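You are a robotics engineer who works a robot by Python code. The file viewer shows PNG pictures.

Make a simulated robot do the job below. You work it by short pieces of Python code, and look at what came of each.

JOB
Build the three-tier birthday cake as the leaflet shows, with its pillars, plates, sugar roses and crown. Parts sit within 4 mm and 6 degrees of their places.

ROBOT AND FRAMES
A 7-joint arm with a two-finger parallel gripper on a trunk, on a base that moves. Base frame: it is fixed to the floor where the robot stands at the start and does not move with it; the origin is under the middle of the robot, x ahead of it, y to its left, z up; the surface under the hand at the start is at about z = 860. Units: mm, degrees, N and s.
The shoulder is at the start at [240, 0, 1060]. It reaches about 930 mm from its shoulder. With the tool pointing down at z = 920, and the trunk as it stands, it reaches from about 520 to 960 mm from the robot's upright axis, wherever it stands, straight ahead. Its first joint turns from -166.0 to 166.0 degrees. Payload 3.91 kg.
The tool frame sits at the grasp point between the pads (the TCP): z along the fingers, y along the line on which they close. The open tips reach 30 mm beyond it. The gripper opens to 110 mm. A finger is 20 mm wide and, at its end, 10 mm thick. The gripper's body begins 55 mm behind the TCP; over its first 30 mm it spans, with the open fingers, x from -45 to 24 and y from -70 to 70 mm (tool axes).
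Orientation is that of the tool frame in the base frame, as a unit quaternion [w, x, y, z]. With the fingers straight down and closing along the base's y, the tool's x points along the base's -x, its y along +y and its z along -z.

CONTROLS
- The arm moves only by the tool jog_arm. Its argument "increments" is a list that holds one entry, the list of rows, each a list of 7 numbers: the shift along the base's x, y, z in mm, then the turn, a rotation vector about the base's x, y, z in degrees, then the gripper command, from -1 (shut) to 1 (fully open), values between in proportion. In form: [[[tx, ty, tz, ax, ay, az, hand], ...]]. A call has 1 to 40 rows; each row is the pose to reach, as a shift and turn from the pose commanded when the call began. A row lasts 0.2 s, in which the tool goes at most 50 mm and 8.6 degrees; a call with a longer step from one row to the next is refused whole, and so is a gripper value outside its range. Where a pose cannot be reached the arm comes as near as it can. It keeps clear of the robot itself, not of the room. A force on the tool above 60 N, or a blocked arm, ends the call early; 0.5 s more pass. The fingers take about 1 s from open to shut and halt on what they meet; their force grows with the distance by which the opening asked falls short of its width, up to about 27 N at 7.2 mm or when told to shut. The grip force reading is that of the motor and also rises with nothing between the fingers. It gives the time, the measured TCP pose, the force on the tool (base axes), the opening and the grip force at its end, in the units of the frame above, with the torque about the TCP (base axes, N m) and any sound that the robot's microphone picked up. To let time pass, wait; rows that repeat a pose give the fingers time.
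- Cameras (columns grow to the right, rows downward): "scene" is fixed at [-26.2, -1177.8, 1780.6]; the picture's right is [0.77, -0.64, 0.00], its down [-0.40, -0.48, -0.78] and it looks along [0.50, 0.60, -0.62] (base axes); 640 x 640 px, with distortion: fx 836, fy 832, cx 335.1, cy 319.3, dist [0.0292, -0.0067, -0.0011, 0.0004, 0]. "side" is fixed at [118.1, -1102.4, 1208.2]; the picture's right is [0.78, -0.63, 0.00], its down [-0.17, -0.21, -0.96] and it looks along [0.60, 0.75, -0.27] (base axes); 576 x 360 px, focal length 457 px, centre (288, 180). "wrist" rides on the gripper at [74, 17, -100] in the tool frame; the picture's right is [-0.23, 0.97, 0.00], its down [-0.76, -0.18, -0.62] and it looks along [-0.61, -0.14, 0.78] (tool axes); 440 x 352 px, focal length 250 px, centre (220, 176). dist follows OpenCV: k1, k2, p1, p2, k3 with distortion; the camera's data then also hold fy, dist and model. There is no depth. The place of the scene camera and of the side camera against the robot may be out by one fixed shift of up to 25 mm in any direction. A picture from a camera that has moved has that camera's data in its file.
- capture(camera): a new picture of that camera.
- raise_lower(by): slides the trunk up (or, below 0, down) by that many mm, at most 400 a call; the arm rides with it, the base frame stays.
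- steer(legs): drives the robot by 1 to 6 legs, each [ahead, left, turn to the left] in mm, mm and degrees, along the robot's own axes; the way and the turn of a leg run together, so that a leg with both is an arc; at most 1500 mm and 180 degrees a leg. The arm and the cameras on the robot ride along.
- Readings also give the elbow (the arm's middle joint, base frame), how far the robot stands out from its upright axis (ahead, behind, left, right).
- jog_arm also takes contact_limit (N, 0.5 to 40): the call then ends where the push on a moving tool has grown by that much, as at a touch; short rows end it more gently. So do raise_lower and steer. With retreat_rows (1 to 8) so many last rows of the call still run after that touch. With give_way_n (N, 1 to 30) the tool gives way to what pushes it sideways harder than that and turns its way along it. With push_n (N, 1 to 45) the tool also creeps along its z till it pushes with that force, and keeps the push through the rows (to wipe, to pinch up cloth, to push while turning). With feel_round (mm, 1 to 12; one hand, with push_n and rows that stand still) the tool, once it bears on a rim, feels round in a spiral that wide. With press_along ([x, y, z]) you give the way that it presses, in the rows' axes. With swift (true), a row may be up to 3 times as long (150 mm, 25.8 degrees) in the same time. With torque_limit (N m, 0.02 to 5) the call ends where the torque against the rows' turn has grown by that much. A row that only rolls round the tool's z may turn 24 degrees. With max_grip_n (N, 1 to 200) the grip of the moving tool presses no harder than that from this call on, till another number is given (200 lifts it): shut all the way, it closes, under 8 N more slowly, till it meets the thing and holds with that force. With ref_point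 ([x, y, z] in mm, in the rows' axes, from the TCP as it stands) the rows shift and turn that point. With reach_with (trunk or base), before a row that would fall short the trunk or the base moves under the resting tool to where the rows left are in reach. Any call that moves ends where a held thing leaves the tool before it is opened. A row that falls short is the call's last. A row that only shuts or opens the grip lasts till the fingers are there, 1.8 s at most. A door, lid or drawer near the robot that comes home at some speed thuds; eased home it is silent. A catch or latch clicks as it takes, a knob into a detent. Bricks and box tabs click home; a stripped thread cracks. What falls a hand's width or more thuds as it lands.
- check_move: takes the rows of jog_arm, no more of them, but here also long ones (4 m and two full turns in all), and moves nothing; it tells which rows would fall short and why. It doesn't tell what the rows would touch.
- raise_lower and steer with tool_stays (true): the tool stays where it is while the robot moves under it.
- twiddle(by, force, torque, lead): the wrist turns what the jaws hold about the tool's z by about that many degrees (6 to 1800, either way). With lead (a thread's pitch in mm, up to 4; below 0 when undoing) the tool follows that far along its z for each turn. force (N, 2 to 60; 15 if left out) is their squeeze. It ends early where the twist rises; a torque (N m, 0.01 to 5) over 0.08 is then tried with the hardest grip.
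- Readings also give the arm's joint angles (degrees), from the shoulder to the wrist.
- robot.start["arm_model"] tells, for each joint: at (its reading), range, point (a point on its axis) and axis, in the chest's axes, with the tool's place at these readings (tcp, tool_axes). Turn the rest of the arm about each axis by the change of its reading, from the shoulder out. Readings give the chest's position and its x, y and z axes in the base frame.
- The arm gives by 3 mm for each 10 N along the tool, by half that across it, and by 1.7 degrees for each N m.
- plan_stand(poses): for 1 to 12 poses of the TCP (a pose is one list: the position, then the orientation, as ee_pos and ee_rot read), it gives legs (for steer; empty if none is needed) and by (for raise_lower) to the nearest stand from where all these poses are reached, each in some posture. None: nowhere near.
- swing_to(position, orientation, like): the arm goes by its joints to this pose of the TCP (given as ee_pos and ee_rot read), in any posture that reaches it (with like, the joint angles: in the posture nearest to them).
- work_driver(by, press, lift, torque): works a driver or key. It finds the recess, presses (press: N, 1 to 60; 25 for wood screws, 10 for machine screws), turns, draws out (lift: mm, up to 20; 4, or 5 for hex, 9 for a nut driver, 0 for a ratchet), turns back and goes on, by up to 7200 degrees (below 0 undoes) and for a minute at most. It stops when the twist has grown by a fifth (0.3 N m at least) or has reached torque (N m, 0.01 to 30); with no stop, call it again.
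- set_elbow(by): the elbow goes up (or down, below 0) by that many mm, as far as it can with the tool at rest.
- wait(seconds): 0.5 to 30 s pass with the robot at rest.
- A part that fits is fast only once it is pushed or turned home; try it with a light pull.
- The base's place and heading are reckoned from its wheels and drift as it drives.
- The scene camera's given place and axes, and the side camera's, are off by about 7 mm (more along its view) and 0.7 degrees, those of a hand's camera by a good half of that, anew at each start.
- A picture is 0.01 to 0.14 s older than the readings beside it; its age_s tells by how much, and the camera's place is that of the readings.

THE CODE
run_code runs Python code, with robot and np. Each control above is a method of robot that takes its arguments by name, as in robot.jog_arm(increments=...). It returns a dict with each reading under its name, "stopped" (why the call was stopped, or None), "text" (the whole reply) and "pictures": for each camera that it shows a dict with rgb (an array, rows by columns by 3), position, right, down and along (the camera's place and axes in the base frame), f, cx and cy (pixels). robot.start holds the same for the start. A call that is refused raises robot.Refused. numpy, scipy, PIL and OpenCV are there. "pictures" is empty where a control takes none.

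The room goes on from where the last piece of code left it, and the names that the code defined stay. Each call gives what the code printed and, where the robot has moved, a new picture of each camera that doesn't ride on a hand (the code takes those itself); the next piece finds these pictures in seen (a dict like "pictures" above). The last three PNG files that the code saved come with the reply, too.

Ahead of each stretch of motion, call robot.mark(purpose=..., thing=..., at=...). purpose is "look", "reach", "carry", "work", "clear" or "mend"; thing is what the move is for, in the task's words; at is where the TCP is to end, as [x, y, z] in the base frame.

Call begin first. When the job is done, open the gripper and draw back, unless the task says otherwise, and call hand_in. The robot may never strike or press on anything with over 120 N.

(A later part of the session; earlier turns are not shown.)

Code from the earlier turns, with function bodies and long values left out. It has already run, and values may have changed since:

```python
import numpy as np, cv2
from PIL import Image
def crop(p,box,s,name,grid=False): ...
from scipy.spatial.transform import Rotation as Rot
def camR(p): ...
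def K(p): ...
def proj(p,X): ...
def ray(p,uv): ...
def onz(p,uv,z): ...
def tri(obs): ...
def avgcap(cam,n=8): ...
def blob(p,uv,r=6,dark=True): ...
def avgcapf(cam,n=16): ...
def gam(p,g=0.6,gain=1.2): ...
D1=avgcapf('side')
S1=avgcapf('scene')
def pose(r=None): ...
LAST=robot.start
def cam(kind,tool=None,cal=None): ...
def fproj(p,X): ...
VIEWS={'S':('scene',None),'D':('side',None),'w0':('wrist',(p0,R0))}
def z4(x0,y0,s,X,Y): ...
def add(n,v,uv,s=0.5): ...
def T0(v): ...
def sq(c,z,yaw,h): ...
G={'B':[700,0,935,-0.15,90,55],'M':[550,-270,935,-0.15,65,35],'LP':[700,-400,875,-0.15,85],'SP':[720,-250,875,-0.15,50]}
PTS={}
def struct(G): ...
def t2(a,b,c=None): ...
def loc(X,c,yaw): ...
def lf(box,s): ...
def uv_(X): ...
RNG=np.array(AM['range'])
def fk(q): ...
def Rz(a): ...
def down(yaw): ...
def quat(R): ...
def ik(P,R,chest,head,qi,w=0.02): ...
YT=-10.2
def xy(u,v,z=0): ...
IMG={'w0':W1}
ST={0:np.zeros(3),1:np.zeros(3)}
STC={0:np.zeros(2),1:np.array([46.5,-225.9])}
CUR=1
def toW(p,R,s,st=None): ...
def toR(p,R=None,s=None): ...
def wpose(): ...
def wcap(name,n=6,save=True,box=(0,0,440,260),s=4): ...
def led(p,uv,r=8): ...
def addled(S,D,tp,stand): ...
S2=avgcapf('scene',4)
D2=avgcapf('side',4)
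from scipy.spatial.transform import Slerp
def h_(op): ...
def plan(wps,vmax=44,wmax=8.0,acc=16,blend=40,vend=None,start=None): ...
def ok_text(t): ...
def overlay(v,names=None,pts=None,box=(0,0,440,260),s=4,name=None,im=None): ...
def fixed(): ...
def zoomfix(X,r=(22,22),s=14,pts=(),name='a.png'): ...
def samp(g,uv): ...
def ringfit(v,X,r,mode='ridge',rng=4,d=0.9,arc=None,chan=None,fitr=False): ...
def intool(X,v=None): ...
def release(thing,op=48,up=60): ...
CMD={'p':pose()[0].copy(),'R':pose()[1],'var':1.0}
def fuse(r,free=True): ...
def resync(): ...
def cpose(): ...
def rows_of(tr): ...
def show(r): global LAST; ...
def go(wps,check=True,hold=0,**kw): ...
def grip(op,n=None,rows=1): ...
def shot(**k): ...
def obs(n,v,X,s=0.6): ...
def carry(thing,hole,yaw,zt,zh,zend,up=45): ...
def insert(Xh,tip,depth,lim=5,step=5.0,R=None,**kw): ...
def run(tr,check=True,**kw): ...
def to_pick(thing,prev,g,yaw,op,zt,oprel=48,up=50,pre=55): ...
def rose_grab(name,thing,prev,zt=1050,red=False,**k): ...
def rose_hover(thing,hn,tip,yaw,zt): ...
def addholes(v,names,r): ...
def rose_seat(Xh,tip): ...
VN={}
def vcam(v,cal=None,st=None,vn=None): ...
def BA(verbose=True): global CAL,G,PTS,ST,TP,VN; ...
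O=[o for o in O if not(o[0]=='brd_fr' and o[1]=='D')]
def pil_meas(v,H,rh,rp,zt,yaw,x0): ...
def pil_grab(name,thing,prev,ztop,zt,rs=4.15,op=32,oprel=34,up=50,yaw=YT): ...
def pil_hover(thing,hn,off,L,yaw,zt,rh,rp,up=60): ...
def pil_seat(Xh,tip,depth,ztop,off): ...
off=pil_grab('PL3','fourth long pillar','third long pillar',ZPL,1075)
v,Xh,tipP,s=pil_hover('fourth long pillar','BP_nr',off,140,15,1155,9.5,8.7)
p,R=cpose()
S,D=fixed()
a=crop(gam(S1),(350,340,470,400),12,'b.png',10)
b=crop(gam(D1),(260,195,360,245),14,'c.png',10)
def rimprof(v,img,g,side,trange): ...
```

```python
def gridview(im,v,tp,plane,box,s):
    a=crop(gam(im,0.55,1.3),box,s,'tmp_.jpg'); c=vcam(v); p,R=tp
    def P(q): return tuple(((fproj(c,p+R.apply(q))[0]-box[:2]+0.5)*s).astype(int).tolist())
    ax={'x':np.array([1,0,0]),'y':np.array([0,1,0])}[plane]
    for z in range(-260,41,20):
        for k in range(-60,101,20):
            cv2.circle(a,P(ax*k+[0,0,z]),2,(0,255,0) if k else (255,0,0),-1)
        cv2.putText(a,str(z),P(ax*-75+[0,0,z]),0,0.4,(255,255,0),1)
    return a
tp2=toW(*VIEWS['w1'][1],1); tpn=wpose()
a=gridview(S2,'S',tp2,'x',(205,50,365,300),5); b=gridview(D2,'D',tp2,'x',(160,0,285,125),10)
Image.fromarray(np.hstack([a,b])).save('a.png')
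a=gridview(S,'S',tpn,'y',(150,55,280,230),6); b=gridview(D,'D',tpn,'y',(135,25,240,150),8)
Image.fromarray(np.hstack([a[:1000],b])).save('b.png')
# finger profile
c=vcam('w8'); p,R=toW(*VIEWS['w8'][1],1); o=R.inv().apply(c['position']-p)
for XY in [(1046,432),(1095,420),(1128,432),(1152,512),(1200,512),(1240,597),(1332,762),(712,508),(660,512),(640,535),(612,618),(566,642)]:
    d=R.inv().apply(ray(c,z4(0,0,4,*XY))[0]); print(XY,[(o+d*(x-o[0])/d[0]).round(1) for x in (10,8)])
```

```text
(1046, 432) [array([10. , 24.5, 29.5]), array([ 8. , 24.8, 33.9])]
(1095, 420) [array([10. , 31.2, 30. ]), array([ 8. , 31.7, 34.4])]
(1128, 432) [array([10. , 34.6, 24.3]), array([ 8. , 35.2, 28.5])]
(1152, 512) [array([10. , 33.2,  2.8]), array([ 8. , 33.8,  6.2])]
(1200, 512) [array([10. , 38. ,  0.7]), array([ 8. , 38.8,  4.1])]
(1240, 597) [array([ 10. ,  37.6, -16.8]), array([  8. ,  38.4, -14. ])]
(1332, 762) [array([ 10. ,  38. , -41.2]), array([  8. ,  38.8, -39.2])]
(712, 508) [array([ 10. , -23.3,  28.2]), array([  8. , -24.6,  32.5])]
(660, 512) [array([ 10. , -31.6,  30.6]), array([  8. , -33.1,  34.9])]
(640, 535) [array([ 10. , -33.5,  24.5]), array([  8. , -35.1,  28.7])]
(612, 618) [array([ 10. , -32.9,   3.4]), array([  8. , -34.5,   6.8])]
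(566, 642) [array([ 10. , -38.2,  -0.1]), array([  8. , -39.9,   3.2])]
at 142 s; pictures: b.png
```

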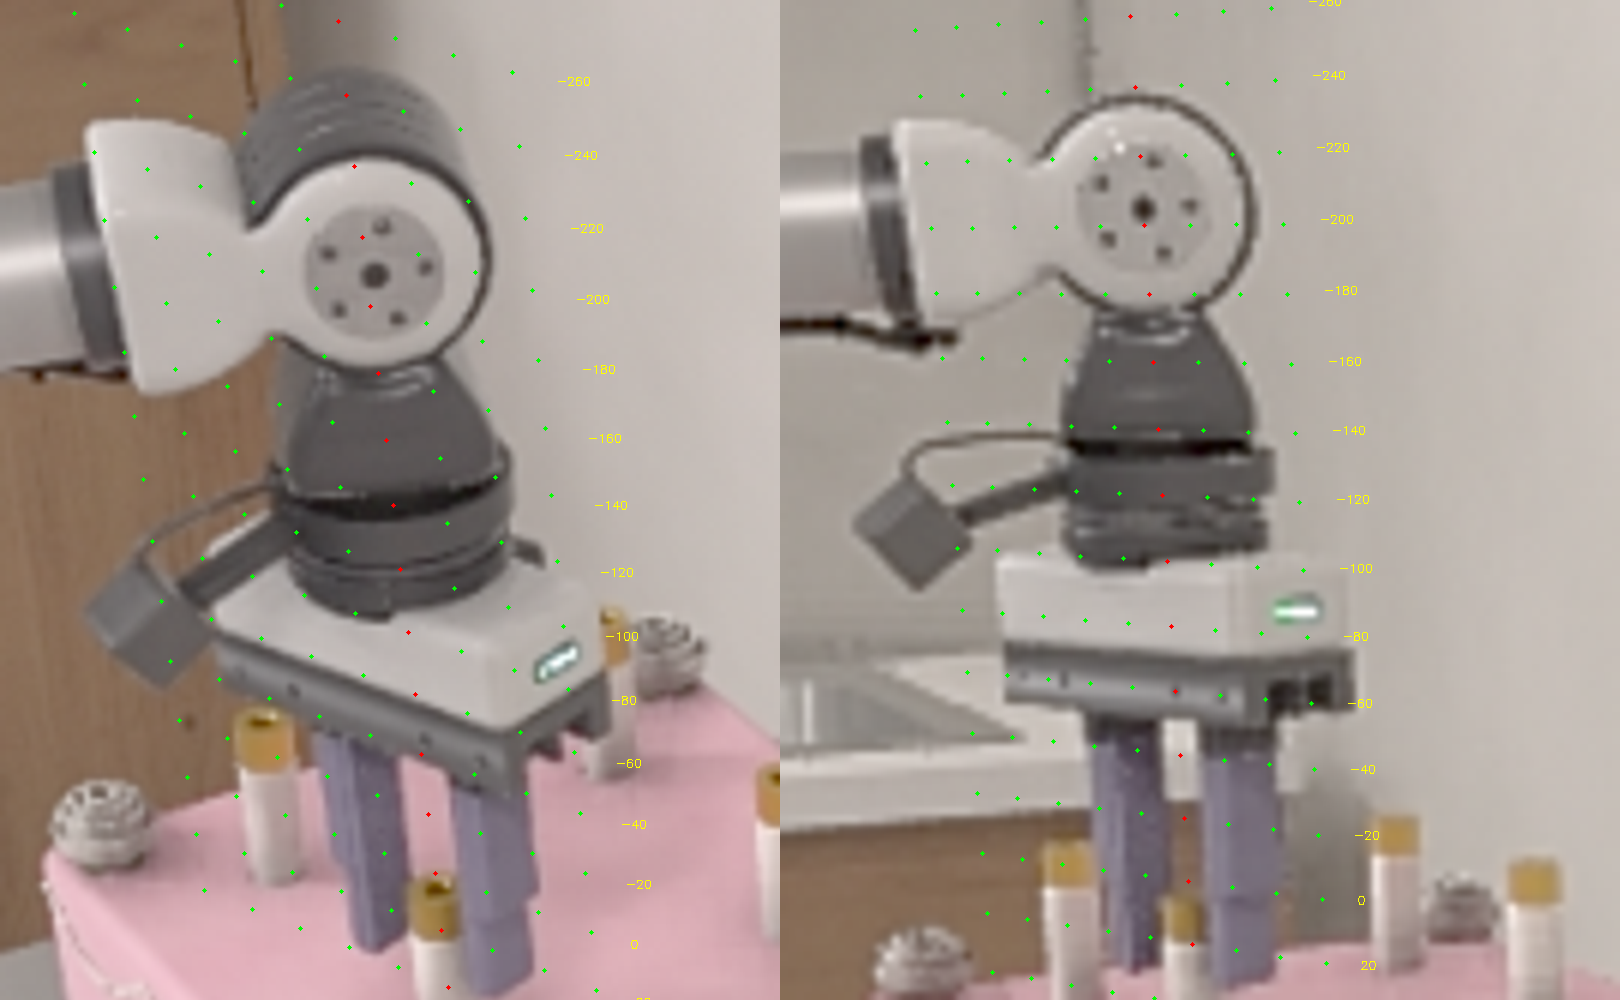

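View /workdir/runs/start0/a.png

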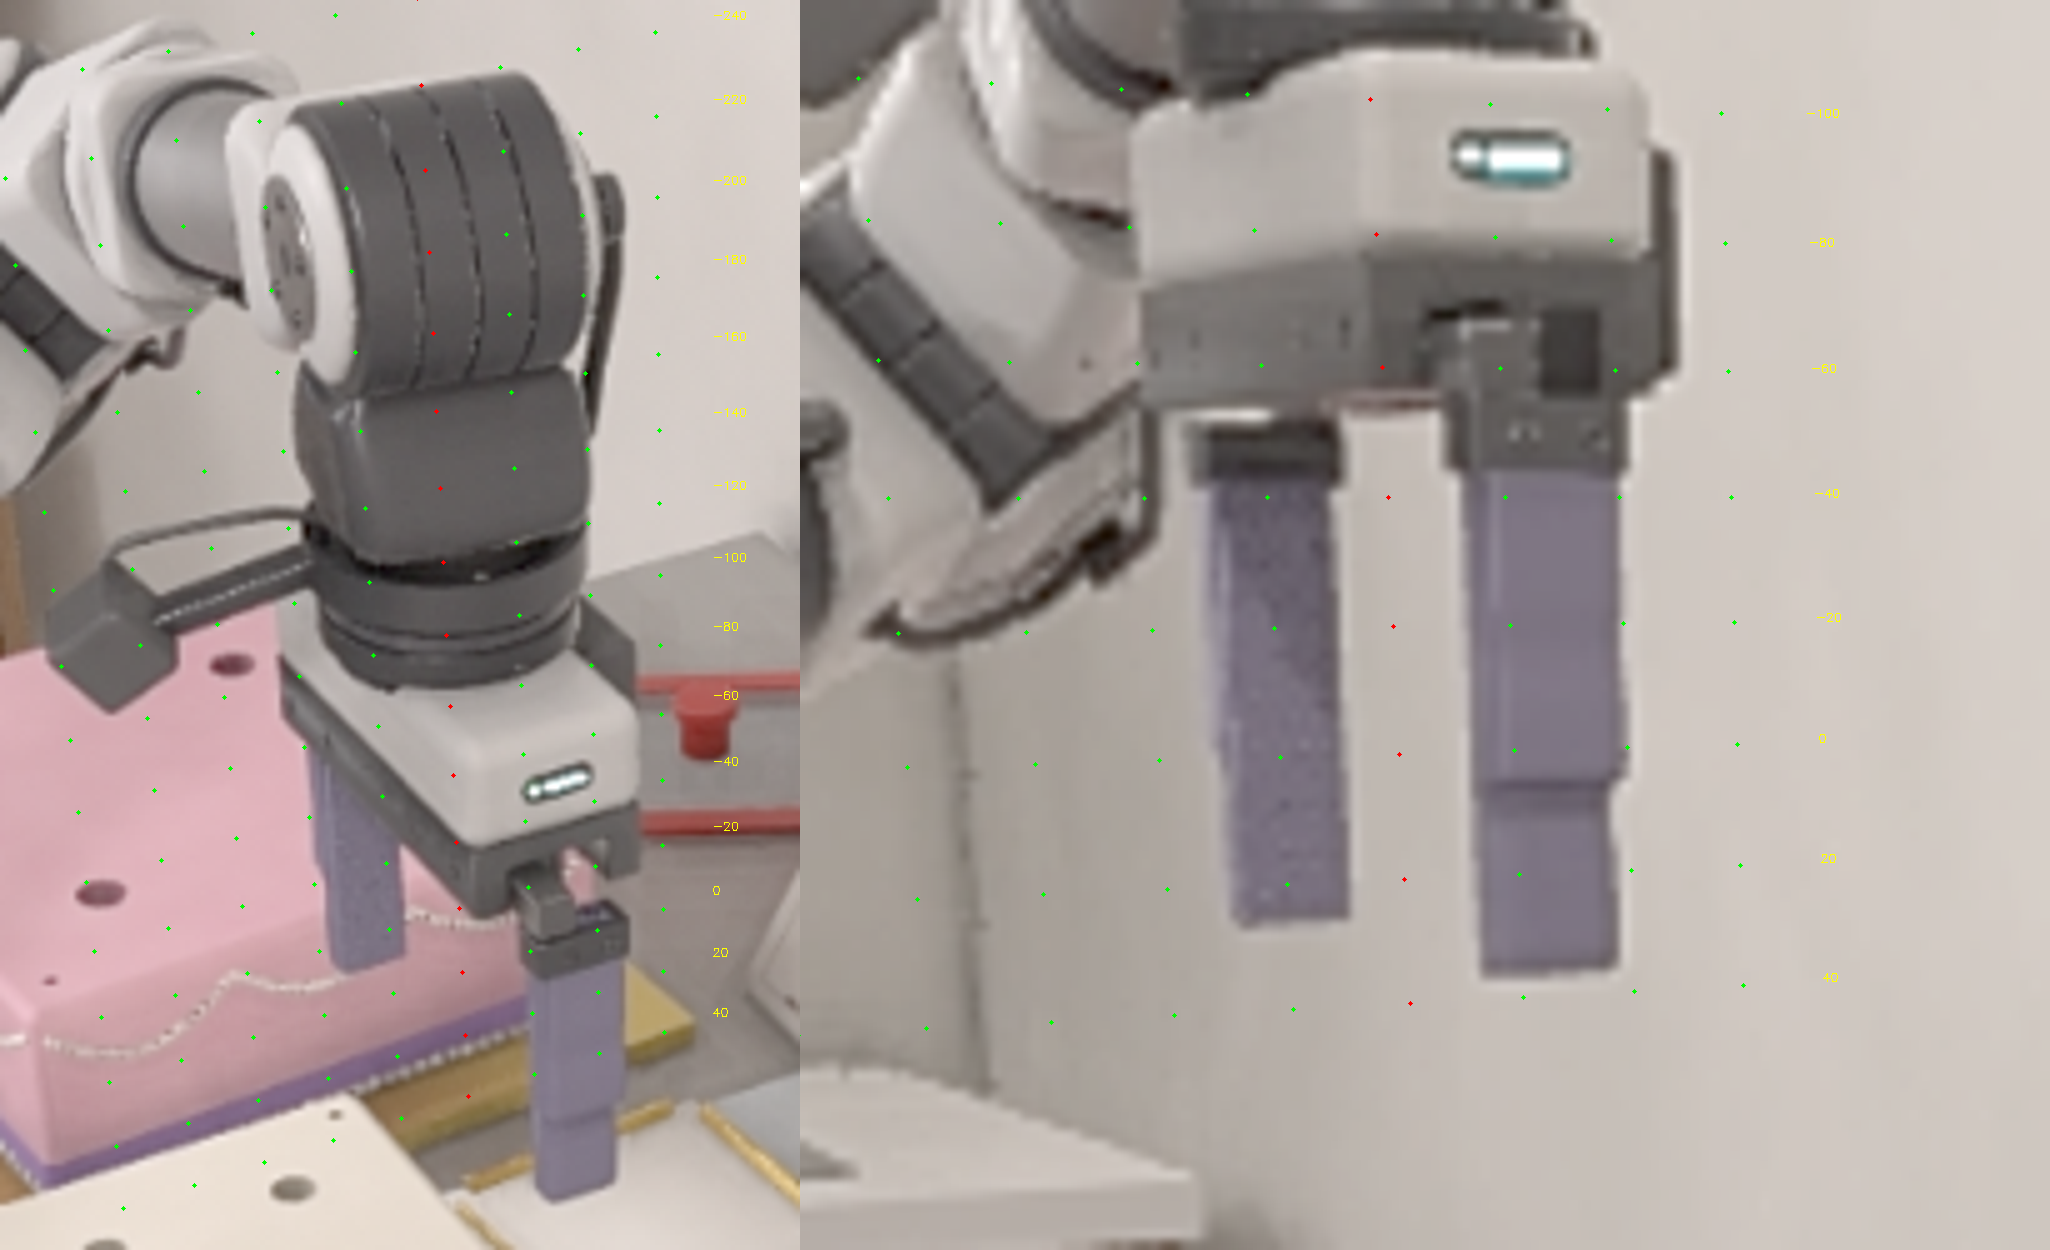

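```python
def horiz(yaw,pitch=0,roll=0):
    # tool z ahead (yaw), tipped down by pitch, y up, x (camera) to the left
    M=np.array([[0,0,1],[1,0,0],[0,1,0]],float)
    return Rz(yaw)*Rot.from_euler('y',pitch,degrees=True)*Rot.from_euler('x',roll,degrees=True)*Rot.from_matrix(M)
print(horiz(0).as_matrix())
qn=np.array(LAST['joint angles']); pn,Rn=wpose()
def follow(poses,ch,q,head=YT,n=12):
    out=[];p,R=poses[0]
    for P,Q in poses[1:]:
        sl=Slerp([0,1],Rot.concatenate([R,Q])); emax=0
        for t in np.linspace(0,1,n)[1:]:
            q,e,pts=ik(p+(P-p)*t,sl(t),ch,head,q,w=0.05); emax=max(emax,e)
        p,R=P,Q; print('  ',uv_(P)[0],q.round(0),'err',round(emax,1),'elbow',uv_(pts[3])[0])
    return q
for u0,v0,zc in ((-190,-220,1139),(-190,-100,1139),(-150,-300,1139)):
    print(u0,v0,zc); ch=xy(u0+140,v0,zc); d=xy(u0-85,v0+220)
    follow([(pn+d+[0,0,70],Rn),(xy(640,-279,1060),horiz(-9,15)),(xy(675,-279,936),horiz(-9,15)),(xy(640,-279,1080),horiz(-9,10)),(xy(582,115,1014),horiz(-6.7)),(xy(480,115,1014),horiz(-6.7)),(xy(440,-171,925),horiz(-10.2,3)),(xy(495,-171,925),horiz(-10.2,3)),(xy(495,-171,1090),horiz(-10.2,0)),(xy(570,115,1060),horiz(-6.7))],ch,qn)
```

```text
[[0. 0. 1.]
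 [1. 0. 0.]
 [0. 1. 0.]]
-190 -220 1139
   [ 640. -279. 1060.] [-49. 112. 107. 124. 164.  67. 158.] err 0.0 elbow [ 298.   12. 1265.]
   [ 675. -279.  936.] [-17. 122. 147. 112. 164.  64. 123.] err 16.4 elbow [ 363. -142. 1303.]
   [ 640. -279. 1080.] [-44. 124. 114. 125. 164.  66. 145.] err 15.2 elbow [ 293.  -30. 1328.]
   [ 582.  115. 1014.] [-95. 104. 106. 110. 164.  16. 172.] err 71.1 elbow [  54.  134. 1215.]
   [ 480.  115. 1014.] [-112.  105.  103.  124.  164.   13.  172.] err 78.7 elbow [ -46.  118. 1226.]
   [ 440. -171.  925.] [-79.  99. 111. 147. 164.  65. 172.] err 101.5 elbow [ 153.  124. 1182.]
   [ 495. -171.  925.] [-75.  98. 110. 143. 164.  67. 172.] err 99.8 elbow [ 176.  117. 1179.]
   [ 495. -171. 1090.] [-84. 104.  91. 147. 164.  60. 172.] err 87.2 elbow [ 120.  124. 1226.]
   [ 570.  115. 1060.] [-99. 106. 101. 113. 164.  15. 172.] err 60.2 elbow [  30.  130. 1229.]
-190 -100 1139
   [ 640. -279. 1060.] [-28. 116. 112. 118. 155.  76. 152.] err 0.0 elbow [ 357.   23. 1286.]
   [ 675. -279.  936.] [-14. 110. 133. 106. 164.  72. 136.] err 0.0 elbow [ 391.  -39. 1241.]
   [ 640. -279. 1080.] [-24. 124. 119. 118. 156.  75. 143.] err 0.0 elbow [ 344.   -5. 1326.]
   [ 582.  115. 1014.] [-89. 104. 103. 124. 164.  37. 172.] err 69.8 elbow [  90.  251. 1217.]
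   [ 480.  115. 1014.] [-106.  105.  100.  140.  164.   36.  172.] err 76.7 elbow [ -11.  246. 1227.]
   [ 440. -171.  925.] [-11. 114. 147. 146. 164. 115. 113.] err 92.1 elbow [ 389.  -52. 1256.]
   [ 495. -171.  925.] [-12. 116. 147. 138. 164. 106. 114.] err 34.8 elbow [ 383.  -47. 1271.]
   [ 495. -171. 1090.] [-43. 124. 110. 147. 164.  97. 140.] err 31.7 elbow [ 297.   83. 1330.]
   [ 570.  115. 1060.] [-93. 105.  98. 128. 164.  36. 172.] err 57.6 elbow [  65.  250. 1230.]
-150 -300 1139
   [ 640. -279. 1060.] [-67. 103.  99. 132. 164.  62. 172.] err 7.6 elbow [ 258.   12. 1214.]
   [ 675. -279.  936.] [-58.  97. 110. 120. 164.  59. 172.] err 39.0 elbow [ 306.  -11. 1169.]
   [ 640. -279. 1080.] [-68. 104.  96. 133. 164.  63. 172.] err 37.3 elbow [ 255.   12. 1220.]
   [ 582.  115. 1014.] [-101.  103.  107.  102.  164.    2.  172.] err 73.2 elbow [  54.   53. 1211.]
   [ 480.  115. 1014.] [-117.  105.  105.  114.  164.   -3.  172.] err 80.9 elbow [ -40.   27. 1221.]
   [ 440. -171.  925.] [-102.  106.  112.  147.  164.   37.  172.] err 110.6 elbow [  49.   49. 1223.]
   [ 495. -171.  925.] [-93. 103. 110. 146. 164.  51. 172.] err 109.1 elbow [ 105.   55. 1207.]
   [ 495. -171. 1090.] [-107.  107.   90.  147.  164.   34.  172.] err 94.6 elbow [  21.   40. 1242.]
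   [ 570.  115. 1060.] [-105.  105.  103.  105.  164.    1.  172.] err 62.6 elbow [  32.   46. 1226.]
at 142 s; pictures: none, as the robot has not moved
```

```python
rng_=np.random.default_rng(0)
def sols(P,R,ch,n=40,head=YT):
    out=[]
    for i in range(n):
        qi=RNG[:,0]+(RNG[:,1]-RNG[:,0])*(0.15+0.7*rng_.random(7))
        q,e,pts=ik(P,R,ch,head,qi,w=0.002)
        if e<0.5: out.append((np.min(np.minimum(q-RNG[:,0],RNG[:,1]-q)),q,uv_(pts[3])[0]))
    return sorted(out,key=lambda a:-a[0])
ch=xy(-190+140,-180,1139)
for m,q,e in sols(xy(640,-279,1060),horiz(-9,15),ch,50)[:22]: print(round(m),q.round(0),e,'dist',np.abs(q-qn).round(0).max())
```

```text
24 [-47.  89.  94. 123. -12. -77.   1.] [ 322.   58. 1131.] dist 171.0
24 [-47.  78.  88. 123.  -8. -79.  12.] [ 317.   53. 1065.] dist 173.0
24 [-47.  74.  85. 123.  -7. -80.  16.] [ 314.   47. 1040.] dist 173.0
24 [-46.  72.  84. 123.  -6. -80.  18.] [ 313.   45. 1033.] dist 174.0
24 [-45.  64.  79. 123.  -3. -81.  26.] [305.  27. 988.] dist 174.0
24 [-38.  46.  65. 123.   4. -80.  45.] [281. -40. 899.] dist 174.0
24 [-36.  43.  61. 123.   6. -80.  49.] [276. -56. 885.] dist 174.0
24 [-33.  40.  58. 123.   7. -80.  52.] [272. -69. 876.] dist 173.0
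24 [-24.  33.  45. 123.  10. -78.  61.] [ 259. -115.  851.] dist 172.0
24 [-20.  31.  40. 123.  11. -78.  64.] [ 254. -130.  845.] dist 172.0
24 [-19.  31.  39. 123.  11. -78.  65.] [ 253. -133.  843.] dist 172.0
24 [-16.  30.  36. 123.  12. -78.  66.] [ 250. -143.  840.] dist 171.0
24 [-11.  28.  30. 123.  13. -77.  69.] [ 246. -159.  836.] dist 171.0
24 [ -3.  26.  20. 123.  14. -76.  74.] [ 239. -183.  831.] dist 170.0
24 [  2.  26.  15. 123.  14. -75.  76.] [ 236. -194.  829.] dist 169.0
24 [  4.  25.  12. 123.  15. -75.  77.] [ 234. -201.  828.] dist 169.0
24 [  5.  25.  11. 123.  15. -75.  77.] [ 234. -203.  828.] dist 169.0
24 [ 10.  25.   5. 123.  15. -74.  79.] [ 231. -215.  828.] dist 168.0
24 [ 19.  25.  -5. 123.  17. -73.  83.] [ 225. -238.  828.] dist 167.0
24 [ 20.  25.  -6. 123.  17. -73.  83.] [ 224. -239.  828.] dist 167.0
24 [ 21.  25.  -7. 123.  17. -73.  84.] [ 224. -242.  828.] dist 167.0
24 [ 26.  25. -12. 123.  17. -73.  86.] [ 221. -254.  829.] dist 166.0
at 142 s; pictures: none, as the robot has not moved
```

```python
for u0,v0,zc in ((-190,-180,1139),(-220,-130,1139),(-160,-220,1139),(-240,-200,1139)):
    print(u0,v0,zc); ch=xy(u0+140,v0,zc)
    q,e,pts=ik(xy(640,-279,1060),horiz(-9,15),ch,YT,np.array([-47,70,82,123,-5,-80,20.]))
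    follow([(xy(640,-279,1060),horiz(-9,15)),(xy(640,-279,1060),horiz(-9,15)),(xy(675,-279,936),horiz(-9,15)),(xy(640,-279,1080),horiz(-9,10)),(xy(582,115,1014),horiz(-6.7)),(xy(480,115,1014),horiz(-6.7)),(xy(440,-171,925),horiz(-10.2,3)),(xy(495,-171,925),horiz(-10.2,3)),(xy(495,-171,1090),horiz(-10.2,0)),(xy(570,115,1060),horiz(-6.7))],ch,q)
```

```text
-190 -180 1139
   [ 640. -279. 1060.] [-46.  70.  83. 123.  -5. -80.  20.] err 0.0 elbow [ 310.   40. 1018.]
   [ 675. -279.  936.] [-47.  61.  94. 111.   9. -68.  14.] err 0.0 elbow [290.  26. 964.]
   [ 640. -279. 1080.] [-46.  70.  83. 124.  -1. -79.  19.] err 0.0 elbow [ 310.   41. 1020.]
   [ 582.  115. 1014.] [-101.   66.   94.  114.    4.  -17.   21.] err 0.0 elbow [ 19. 149. 991.]
   [ 480.  115. 1014.] [-120.   68.  101.  127.    3.  -13.   21.] err 0.0 elbow [-85. 125. 999.]
   [ 440. -171.  925.] [-125.   44.  143.  146.   37.  -40.   32.] err 0.0 elbow [-63.  18. 858.]
   [ 495. -171.  925.] [-115.   36.  132.  140.   29.  -41.   38.] err 0.0 elbow [ -8.   6. 834.]
   [ 495. -171. 1090.] [-83.  30.  89. 147.   7. -58.  57.] err 25.9 elbow [106.  -7. 826.]
   [ 570.  115. 1060.] [-101.   55.   81.  118.  -33.  -25.   64.] err 16.8 elbow [ 26. 119. 937.]
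-220 -130 1139
   [ 640. -279. 1060.] [-36.  71.  81. 114.  -4. -81.  19.] err 0.0 elbow [ 316.   45. 1027.]
   [ 675. -279.  936.] [-36.  63.  91. 103.   9. -69.  11.] err 0.0 elbow [299.  31. 974.]
   [ 640. -279. 1080.] [-37.  72.  82. 115.   0. -80.  18.] err 0.0 elbow [ 316.   46. 1030.]
   [ 582.  115. 1014.] [-95.  65.  94. 115.   9. -25.  17.] err 0.0 elbow [ 29. 197. 985.]
   [ 480.  115. 1014.] [-113.   66.  102.  130.    9.  -23.   17.] err 0.0 elbow [-76. 184. 988.]
   [ 440. -171.  925.] [-105.   39.  136.  142.   42.  -52.   28.] err 0.0 elbow [-11.  78. 844.]
   [ 495. -171.  925.] [-97.  33. 123. 135.  35. -49.  34.] err 0.0 elbow [ 27.  51. 826.]
   [ 495. -171. 1090.] [-66.  36.  84. 146.  14. -70.  49.] err 0.0 elbow [137.  51. 848.]
   [ 570.  115. 1060.] [-94.  53.  80. 119. -20. -31.  55.] err 0.0 elbow [ 35. 162. 926.]
-160 -220 1139
   [ 640. -279. 1060.] [-55.  69.  84. 130.  -6. -79.  22.] err 0.0 elbow [ 303.   35. 1013.]
   [ 675. -279.  936.] [-56.  60.  97. 118.   9. -67.  16.] err 0.0 elbow [281.  19. 957.]
   [ 640. -279. 1080.] [-55.  69.  84. 131.  -2. -78.  21.] err 0.0 elbow [ 302.   36. 1013.]
   [ 582.  115. 1014.] [-107.   68.   95.  113.   -1.  -10.   23.] err 0.0 elbow [  16.  108. 1001.]
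   [ 480.  115. 1014.] [-125.   71.  101.  125.   -1.   -5.   23.] err 0.0 elbow [ -85.   77. 1015.]
   [ 440. -171.  925.] [-140.   48.  147.  147.   35.  -26.   33.] err 8.5 elbow [-98. -45. 877.]
   [ 495. -171.  925.] [-127.   42.  135.  143.   24.  -34.   40.] err 6.4 elbow [-32. -29. 853.]
   [ 495. -171. 1090.] [-104.   36.   97.  147.   -9.  -41.   61.] err 45.4 elbow [ 64. -12. 843.]
   [ 570.  115. 1060.] [-108.   63.   85.  117.  -40.  -17.   64.] err 32.7 elbow [ 13.  96. 977.]
-240 -200 1139
   [ 640. -279. 1060.] [-46.  71.  81. 114.  -7. -72.  22.] err 0.0 elbow [ 264.   20. 1026.]
   [ 675. -279.  936.] [-45.  62.  90. 102.   7. -60.  16.] err 0.0 elbow [250.  -2. 969.]
   [ 640. -279. 1080.] [-46.  71.  81. 115.  -3. -71.  21.] err 0.0 elbow [ 263.   20. 1026.]
   [ 582.  115. 1014.] [-93.  66.  90. 104.   0. -14.  24.] err 0.0 elbow [ 17. 130. 992.]
   [ 480.  115. 1014.] [-111.   67.   97.  119.   -1.  -13.   24.] err 0.0 elbow [-85. 121. 995.]
   [ 440. -171.  925.] [-115.   41.  130.  140.   29.  -40.   34.] err 0.0 elbow [-67.   9. 852.]
   [ 495. -171.  925.] [-103.   36.  117.  132.   24.  -40.   38.] err 0.0 elbow [-14.  -2. 837.]
   [ 495. -171. 1090.] [-79.  45.  85. 143.   3. -61.  43.] err 0.0 elbow [ 84.  47. 888.]
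   [ 570.  115. 1060.] [-94.  65.  83. 108. -23. -19.  47.] err 0.0 elbow [ 12. 129. 988.]
at 142 s; pictures: none, as the robot has not moved
```

```python
u0,v0=-215,-140; ch=xy(u0+140,v0,1139)
qa,e,_=ik(pn+xy(u0-85,v0+220)+[0,0,65],Rn,ch,YT,qn,w=0.05); print(qa.round(0),e)
for goal in ((600,-279,1080),(540,-279,1090)):
  for seed in ([-36,71,81,114,-4,-81,19.],[-36,90,92,114,-12,-78,0.]):
    qb,e,_=ik(xy(*goal),horiz(-9,15),ch,YT,np.array(seed)); print(goal,qb.round(0),e)
    for t in np.linspace(0,1,9):
        p,M,pts=fk(qa+(qb-qa)*t); P=Rz(YT).apply(p)+ch; print('   ',uv_(P)[0],'z',M[:,2].round(2),'wrist',uv_(Rz(YT).apply(pts[5])+ch)[0])
```

```text
[-102.  102.   75.  116.   72.   98.  138.] 0.009368673295849386
(600, -279, 1080) [-39.  71.  80. 123.  -6. -87.  20.] 0.0012157469466512216
    [ 334.  142. 1080.] z [ 0. -0. -1.] wrist [ 333.  142. 1285.]
    [ 425.   25. 1084.] z [ 0.28 -0.37 -0.88] wrist [ 368.  102. 1265.]
    [ 485.  -87. 1126.] z [ 0.43 -0.69 -0.58] wrist [ 397.   56. 1245.]
    [ 523. -169. 1187.] z [ 0.51 -0.84 -0.19] wrist [ 419.    4. 1225.]
    [ 555. -213. 1238.] z [ 0.59 -0.79  0.16] wrist [ 434.  -51. 1205.]
    [ 588. -232. 1257.] z [ 0.73 -0.6   0.34] wrist [ 440. -109. 1186.]
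    [ 617. -242. 1230.] z [ 0.88 -0.36  0.31] wrist [ 436. -168. 1168.]
    [ 626. -258. 1165.] z [ 0.99 -0.15  0.07] wrist [ 424. -227. 1150.]
    [ 600. -279. 1080.] z [ 0.97  0.02 -0.26] wrist [ 402. -283. 1133.]
(600, -279, 1080) [-41.  91.  91. 123. -15. -84.   0.] 0.0012155538620727687
    [ 334.  142. 1080.] z [ 0. -0. -1.] wrist [ 333.  142. 1285.]
    [ 419.   27. 1080.] z [ 0.24 -0.35 -0.91] wrist [ 370.   99. 1266.]
    [ 477.  -84. 1112.] z [ 0.38 -0.65 -0.65] wrist [ 399.   50. 1246.]
    [ 519. -170. 1160.] z [ 0.48 -0.82 -0.32] wrist [ 421.   -2. 1226.]
    [ 554. -225. 1202.] z [ 0.58 -0.81 -0.03] wrist [ 435.  -58. 1207.]
    [ 589. -254. 1217.] z [ 0.73 -0.67  0.14] wrist [ 440. -116. 1188.]
    [ 616. -268. 1196.] z [ 0.88 -0.46  0.13] wrist [ 436. -173. 1169.]
    [ 623. -276. 1145.] z [ 0.97 -0.23 -0.03] wrist [ 423. -230. 1151.]
    [ 600. -279. 1080.] z [ 0.97  0.02 -0.26] wrist [ 402. -283. 1133.]
(540, -279, 1090) [-41.  71.  81. 134.  -6. -96.  19.] 0.0026744767599144615
    [ 334.  142. 1080.] z [ 0. -0. -1.] wrist [ 333.  142. 1285.]
    [ 423.   17. 1083.] z [ 0.28 -0.38 -0.88] wrist [ 365.   95. 1263.]
    [ 476. -102. 1127.] z [ 0.43 -0.71 -0.56] wrist [ 389.   43. 1241.]
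    [ 506. -188. 1190.] z [ 0.49 -0.86 -0.15] wrist [ 404.  -12. 1221.]
    [ 528. -232. 1244.] z [ 0.58 -0.79  0.2 ] wrist [ 410.  -70. 1203.]
    [ 553. -248. 1263.] z [ 0.71 -0.59  0.38] wrist [ 407. -127. 1185.]
    [ 574. -255. 1236.] z [ 0.88 -0.35  0.32] wrist [ 394. -183. 1170.]
    [ 574. -266. 1171.] z [ 0.99 -0.15  0.08] wrist [ 372. -236. 1155.]
    [ 540. -279. 1090.] z [ 0.97  0.02 -0.26] wrist [ 342. -283. 1143.]
(540, -279, 1090) [-43.  91.  90. 134. -16. -92.  -1.] 0.002644274398865843
    [ 334.  142. 1080.] z [ 0. -0. -1.] wrist [ 333.  142. 1285.]
    [ 417.   19. 1080.] z [ 0.25 -0.36 -0.9 ] wrist [ 366.   92. 1265.]
    [ 469.  -99. 1115.] z [ 0.38 -0.67 -0.63] wrist [ 390.   38. 1245.]
    [ 501. -190. 1166.] z [ 0.47 -0.84 -0.29] wrist [ 405.  -18. 1226.]
    [ 527. -245. 1210.] z [ 0.57 -0.82  0.01] wrist [ 410.  -76. 1208.]
    [ 553. -272. 1225.] z [ 0.72 -0.68  0.17] wrist [ 406. -133. 1190.]
    [ 572. -282. 1204.] z [ 0.87 -0.46  0.15] wrist [ 393. -187. 1173.]
    [ 571. -285. 1152.] z [ 0.97 -0.23 -0.03] wrist [ 371. -238. 1158.]
    [ 540. -279. 1090.] z [ 0.97  0.02 -0.26] wrist [ 342. -283. 1143.]
at 142 s; pictures: none, as the robot has not moved
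```

```python
p,R=cpose()
go([(p+[0,0,66],None,60)],vend=10)
v=shot(); overlay(v,list(PTS),name='a.png'); VTOP=v
def drive(u,v,head=None,**kw):
    global CUR
    b=np.array(LAST['robot x, y, heading'],float); bw=toW(np.r_[b[:2],0],Rot.identity(),CUR)[0]; hw=b[2]+ST[CUR][2]
    turn=0 if head is None else head-hw
    leg=Rz(-hw-turn/2).apply(xy(u,v)-bw); print('leg',leg.round(1),turn)
    r=show(robot.steer(legs=[[float(leg[0]),float(leg[1]),float(turn)]],**kw)); print(r['robot x, y, heading'],r['stopped'])
    newstand(); return r
def newstand():
    global CUR
    b=np.array(LAST['robot x, y, heading'],float); bw=toW(np.r_[b[:2],0],Rot.identity(),CUR)[0]
    n=CUR+1; STC[n]=b[:2].copy(); ST[n]=np.r_[bw[:2]-b[:2],ST[CUR][2]]; CUR=n; resync()
robot.mark(purpose='reach',thing='large plate',at=list(map(float,toR(xy(675,-279,936)))))
r=drive(-215,-140)
print(uv_(wpose()[0]),LAST['chest position'])
```

```text
t 142.8 F [0.0, 0.5, 0.6] T [0.02, 0.0, 0.04] open 60.2 ff 0.1 q [-103.1, 101.9, 74.0, 115.6, 72.1, 98.6, 138.6] elb [303.7, 78.0, 1221.6]
   rows 4 world [ 634.5  -52.6 1082.5] err [ 0.2 -1.4  1.1] [-0.08 -0.09  0.04]
leg [-303.    75.7    0. ] 0
t 145.2 F [0.3, 0.5, 0.3] T [0.03, 0.0, 0.01] open 60.2 ff 0.1 q [-103.1, 101.9, 74.0, 115.7, 72.1, 98.6, 138.5] elb [26.6, 208.1, 1219.7]
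[-232.0, -97.3, -11.1] None
[[ 338.  141. 1082.]] [-94.4, -123.5, 1138.1]
at 145 s; pictures: scene, side, a.png
```

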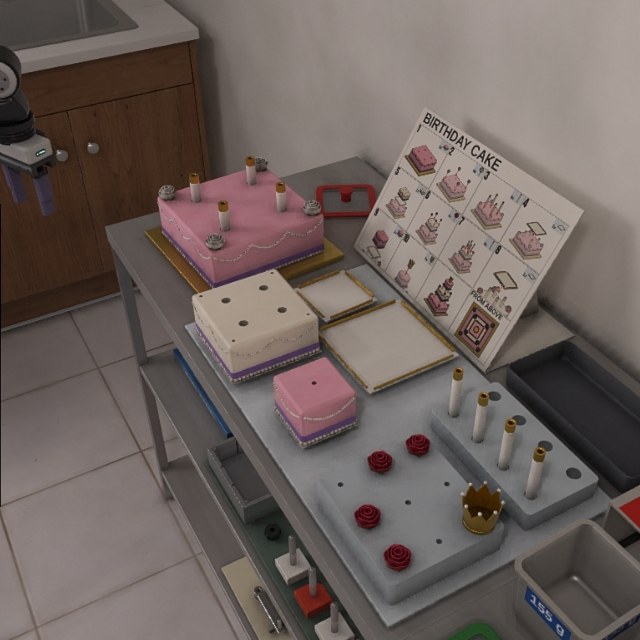

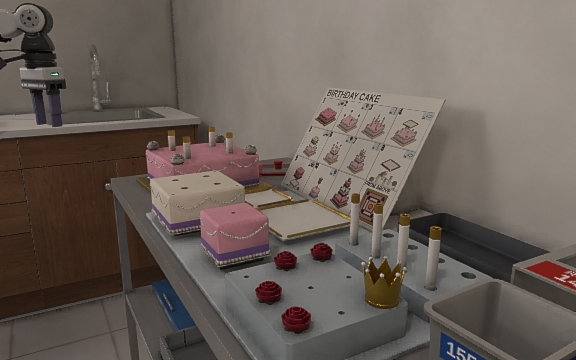

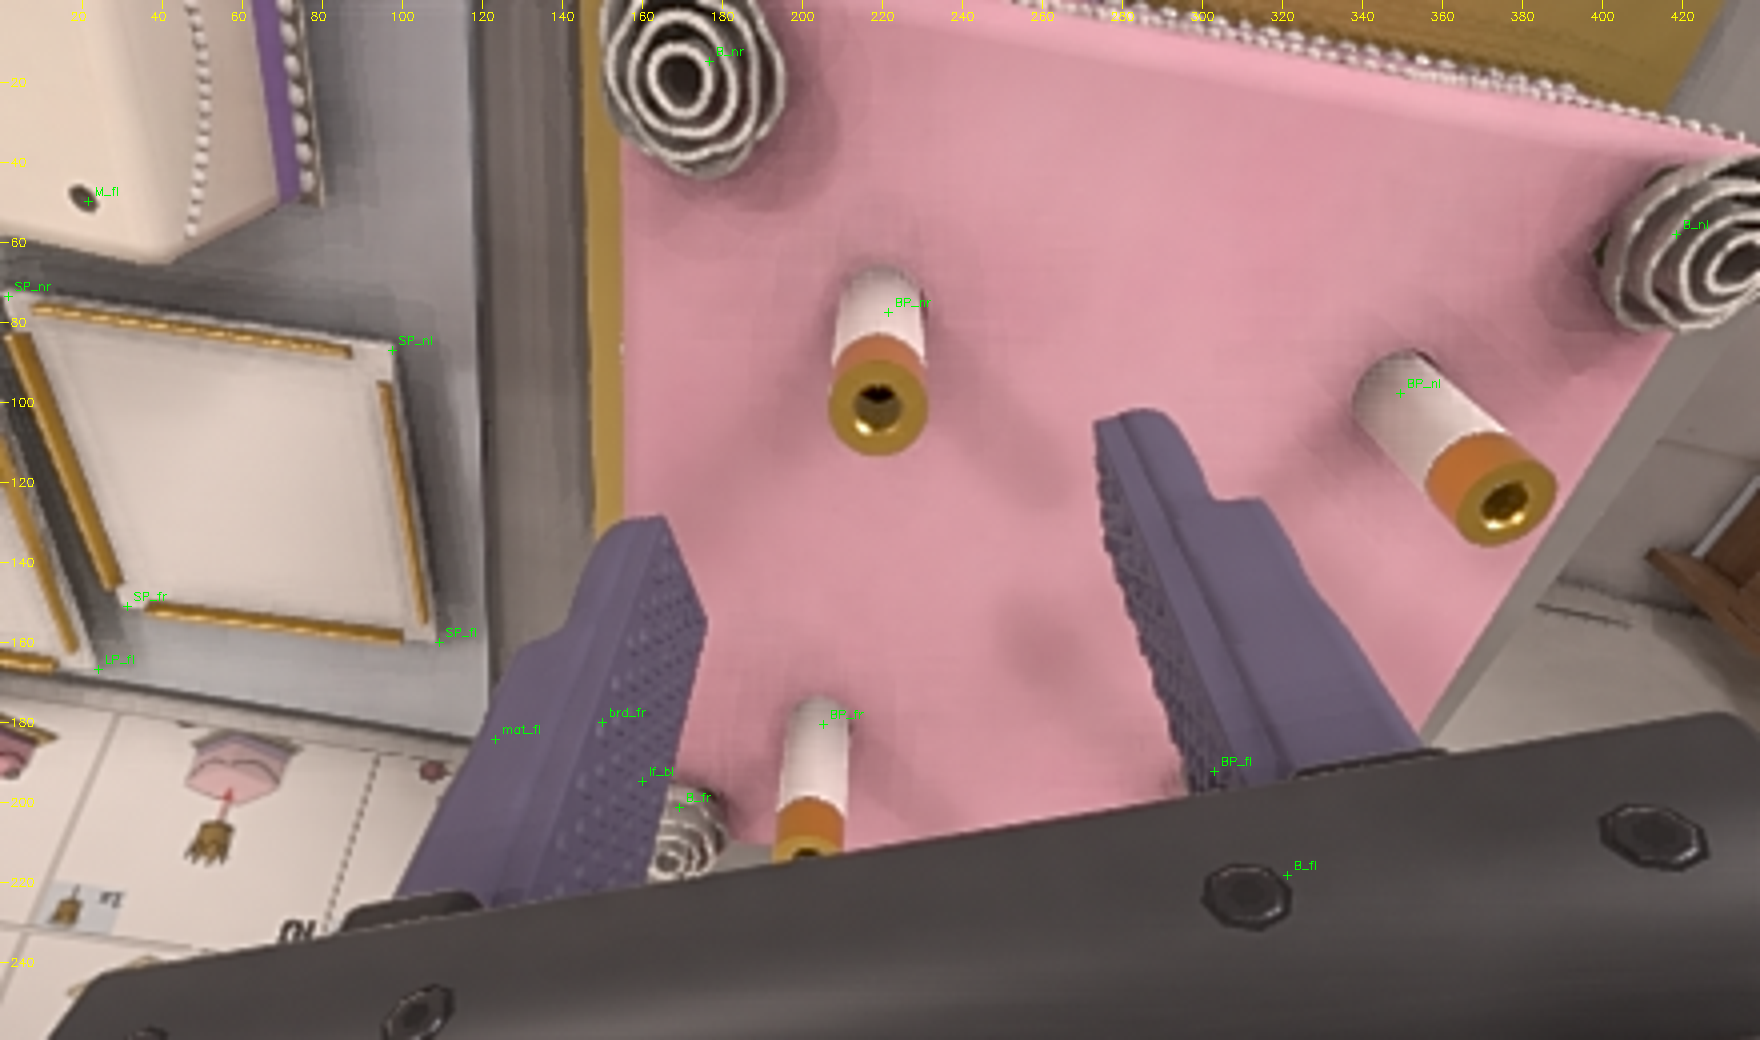

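```python
addled(*fixed(),pose(),CUR)
def swing(P,R,like):
    p,Q=toR(P,R)
    r=show(robot.swing_to(position=list(map(float,p)),orientation=quat(Q),like=list(map(float,like))))
    CMD.update(p=p,R=Q,var=0.5); fuse(r); pw,Rw=wpose(); print(uv_(pw),(pw-P).round(1),np.degrees((Rw*R.inv()).as_rotvec()).round(2)); return r
swing(xy(590,-279,1070),horiz(-9,15),[-39,75,83,123,-8,-87,16])
v=shot(); overlay(v,list(PTS),box=(0,0,440,352),s=4); fixed();
```

```text
led S [ 40.8 151.9] [ 4.2 -0.7]
led D [54.6 73.9] [ 3. -0.]
t 149.8 F [1.0, -0.2, 0.8] T [-0.02, 0.02, -0.01] open 60.2 ff 0.2 q [-41.7, 95.6, 96.1, 126.4, -15.3, -83.9, -7.1] elb [327.8, 13.2, 1172.3]
[[ 590. -279. 1070.]] [ 0.2 -0.  -0.5] [-0.23  0.06 -0.  ]
at 150 s; pictures: scene, side, w33.png
```

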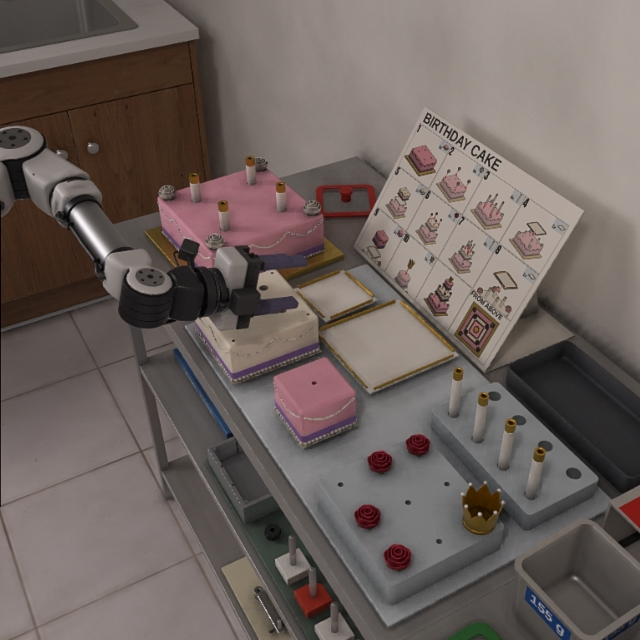

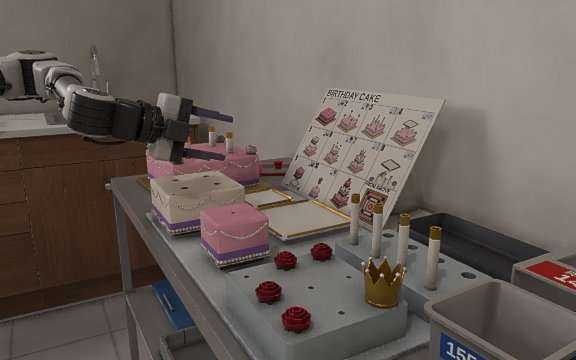

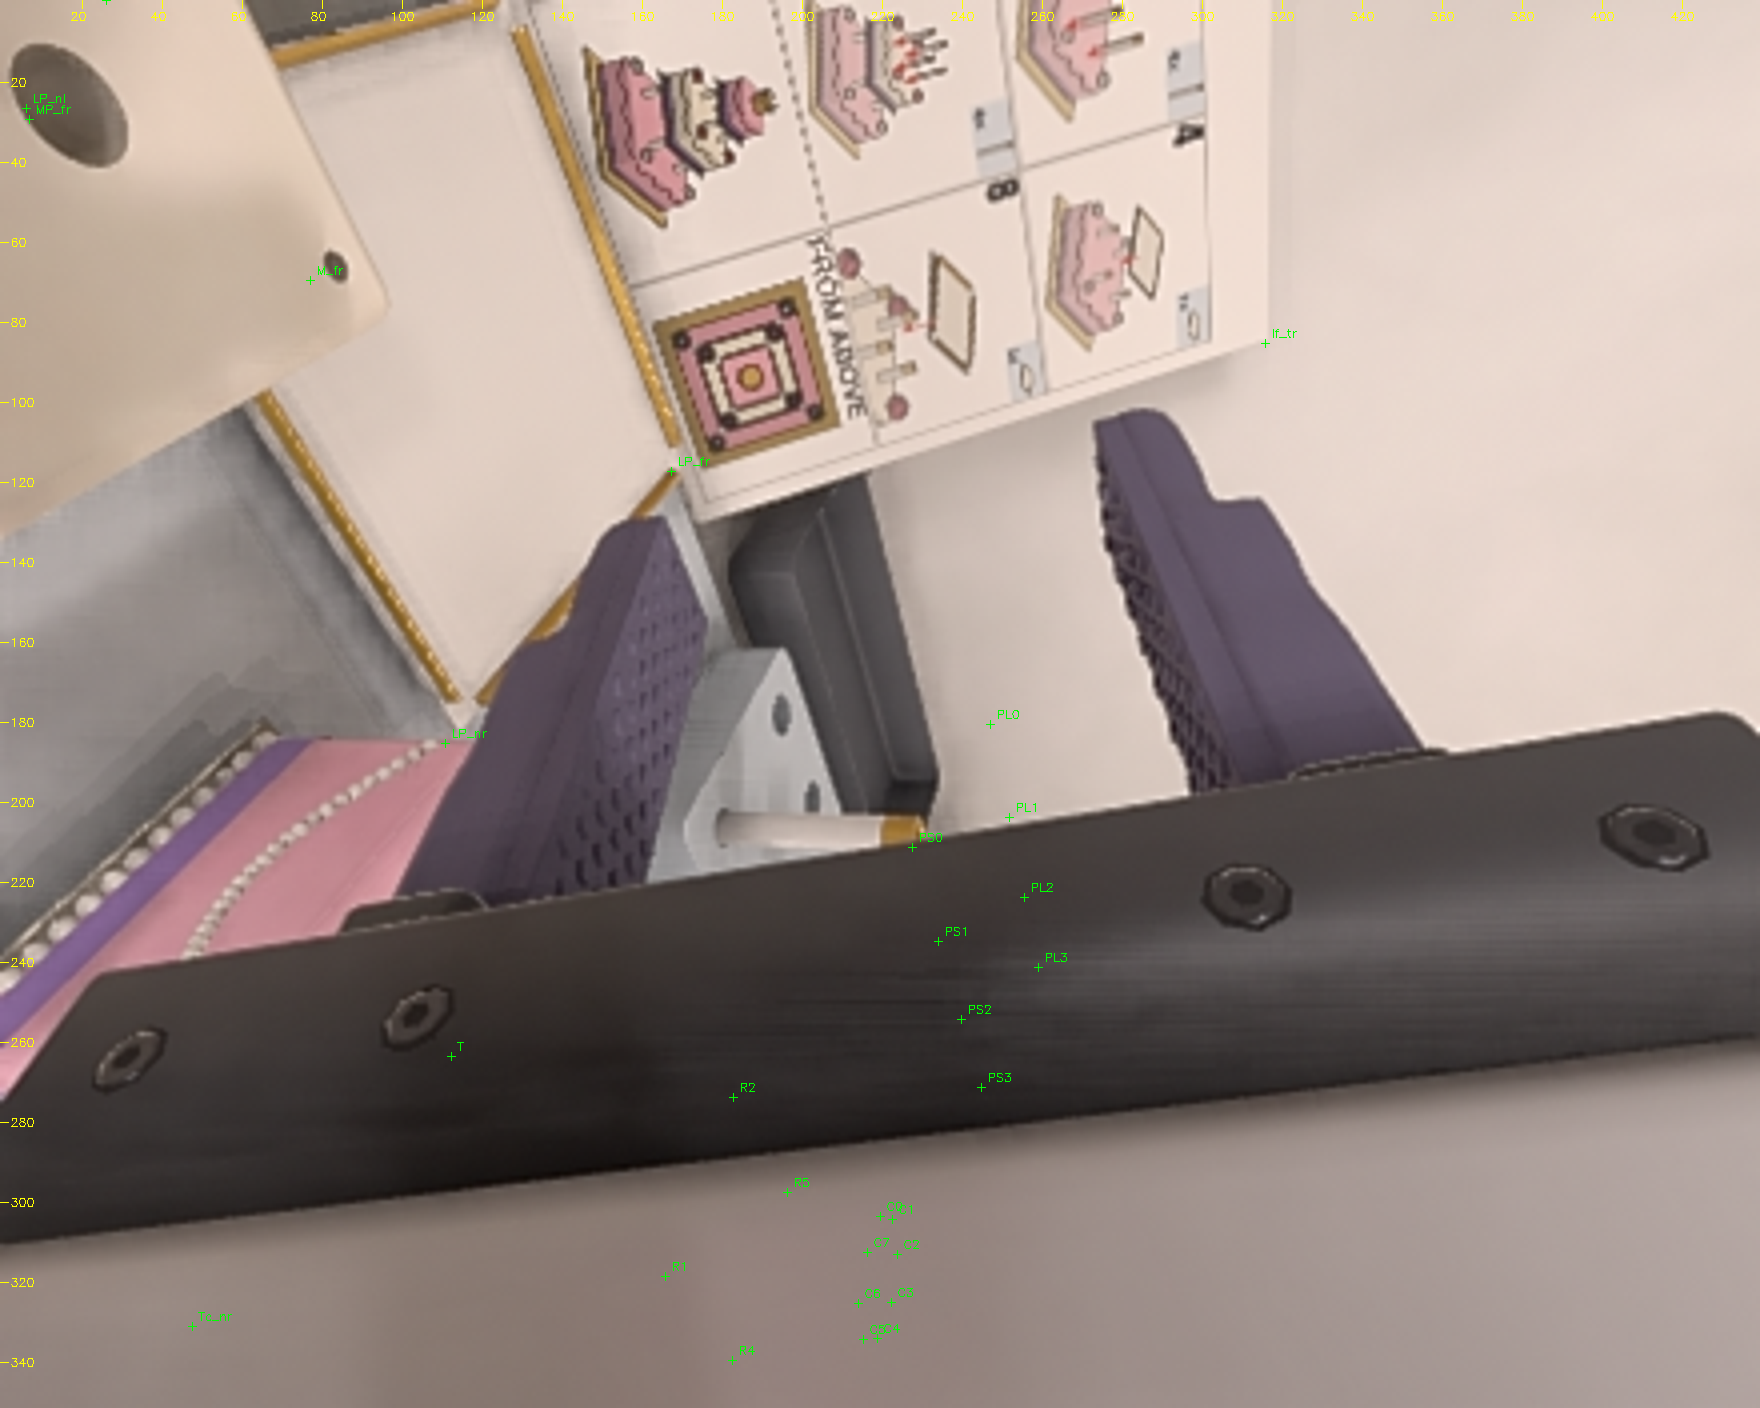

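```python
X,s,r=ringfit(v,onz(vcam(v),z4(0,0,4,70,104),956.3)[0],8.0,'hole',d=0.6,fitr=True); print(s,r); obs('MP_fr',v,X,0.5)
add('M_fr',v,blob(IMG[v],z4(0,0,4,335,266),7),0.4)
add('LP_nr',v,z4(0,0,4,463,730),0.8); add('lf_tr',v,z4(0,0,4,1272,338),1.0)
for n,XY in [('SP_nl',(392,346)),('SP_fl',(436,641)),('LP_fl',(97,667))]: add(n,VTOP,z4(0,0,4,*XY),0.6)
add('M_fl',VTOP,blob(IMG[VTOP],z4(0,0,4,83,198),7),0.4)
for n,XY in [('Q_nr',(878,407)),('Q_nl',(1504,503))]: add(n,VTOP,z4(0,0,4,*XY),0.5)
names=[o[0] for o in O]
S,D=IMG['S'],IMG['D']
a=crop(gam(S),(150,150,330,260),7,'a.png',10); b=crop(gam(D),(140,90,280,180),9,'b.png',10); crop(gam(S),(190,230,320,340),9,'c.png',10);
```

```text
8.96746741661401 7.495274600459673
at 150 s; pictures: a.png, b.png, c.png
```

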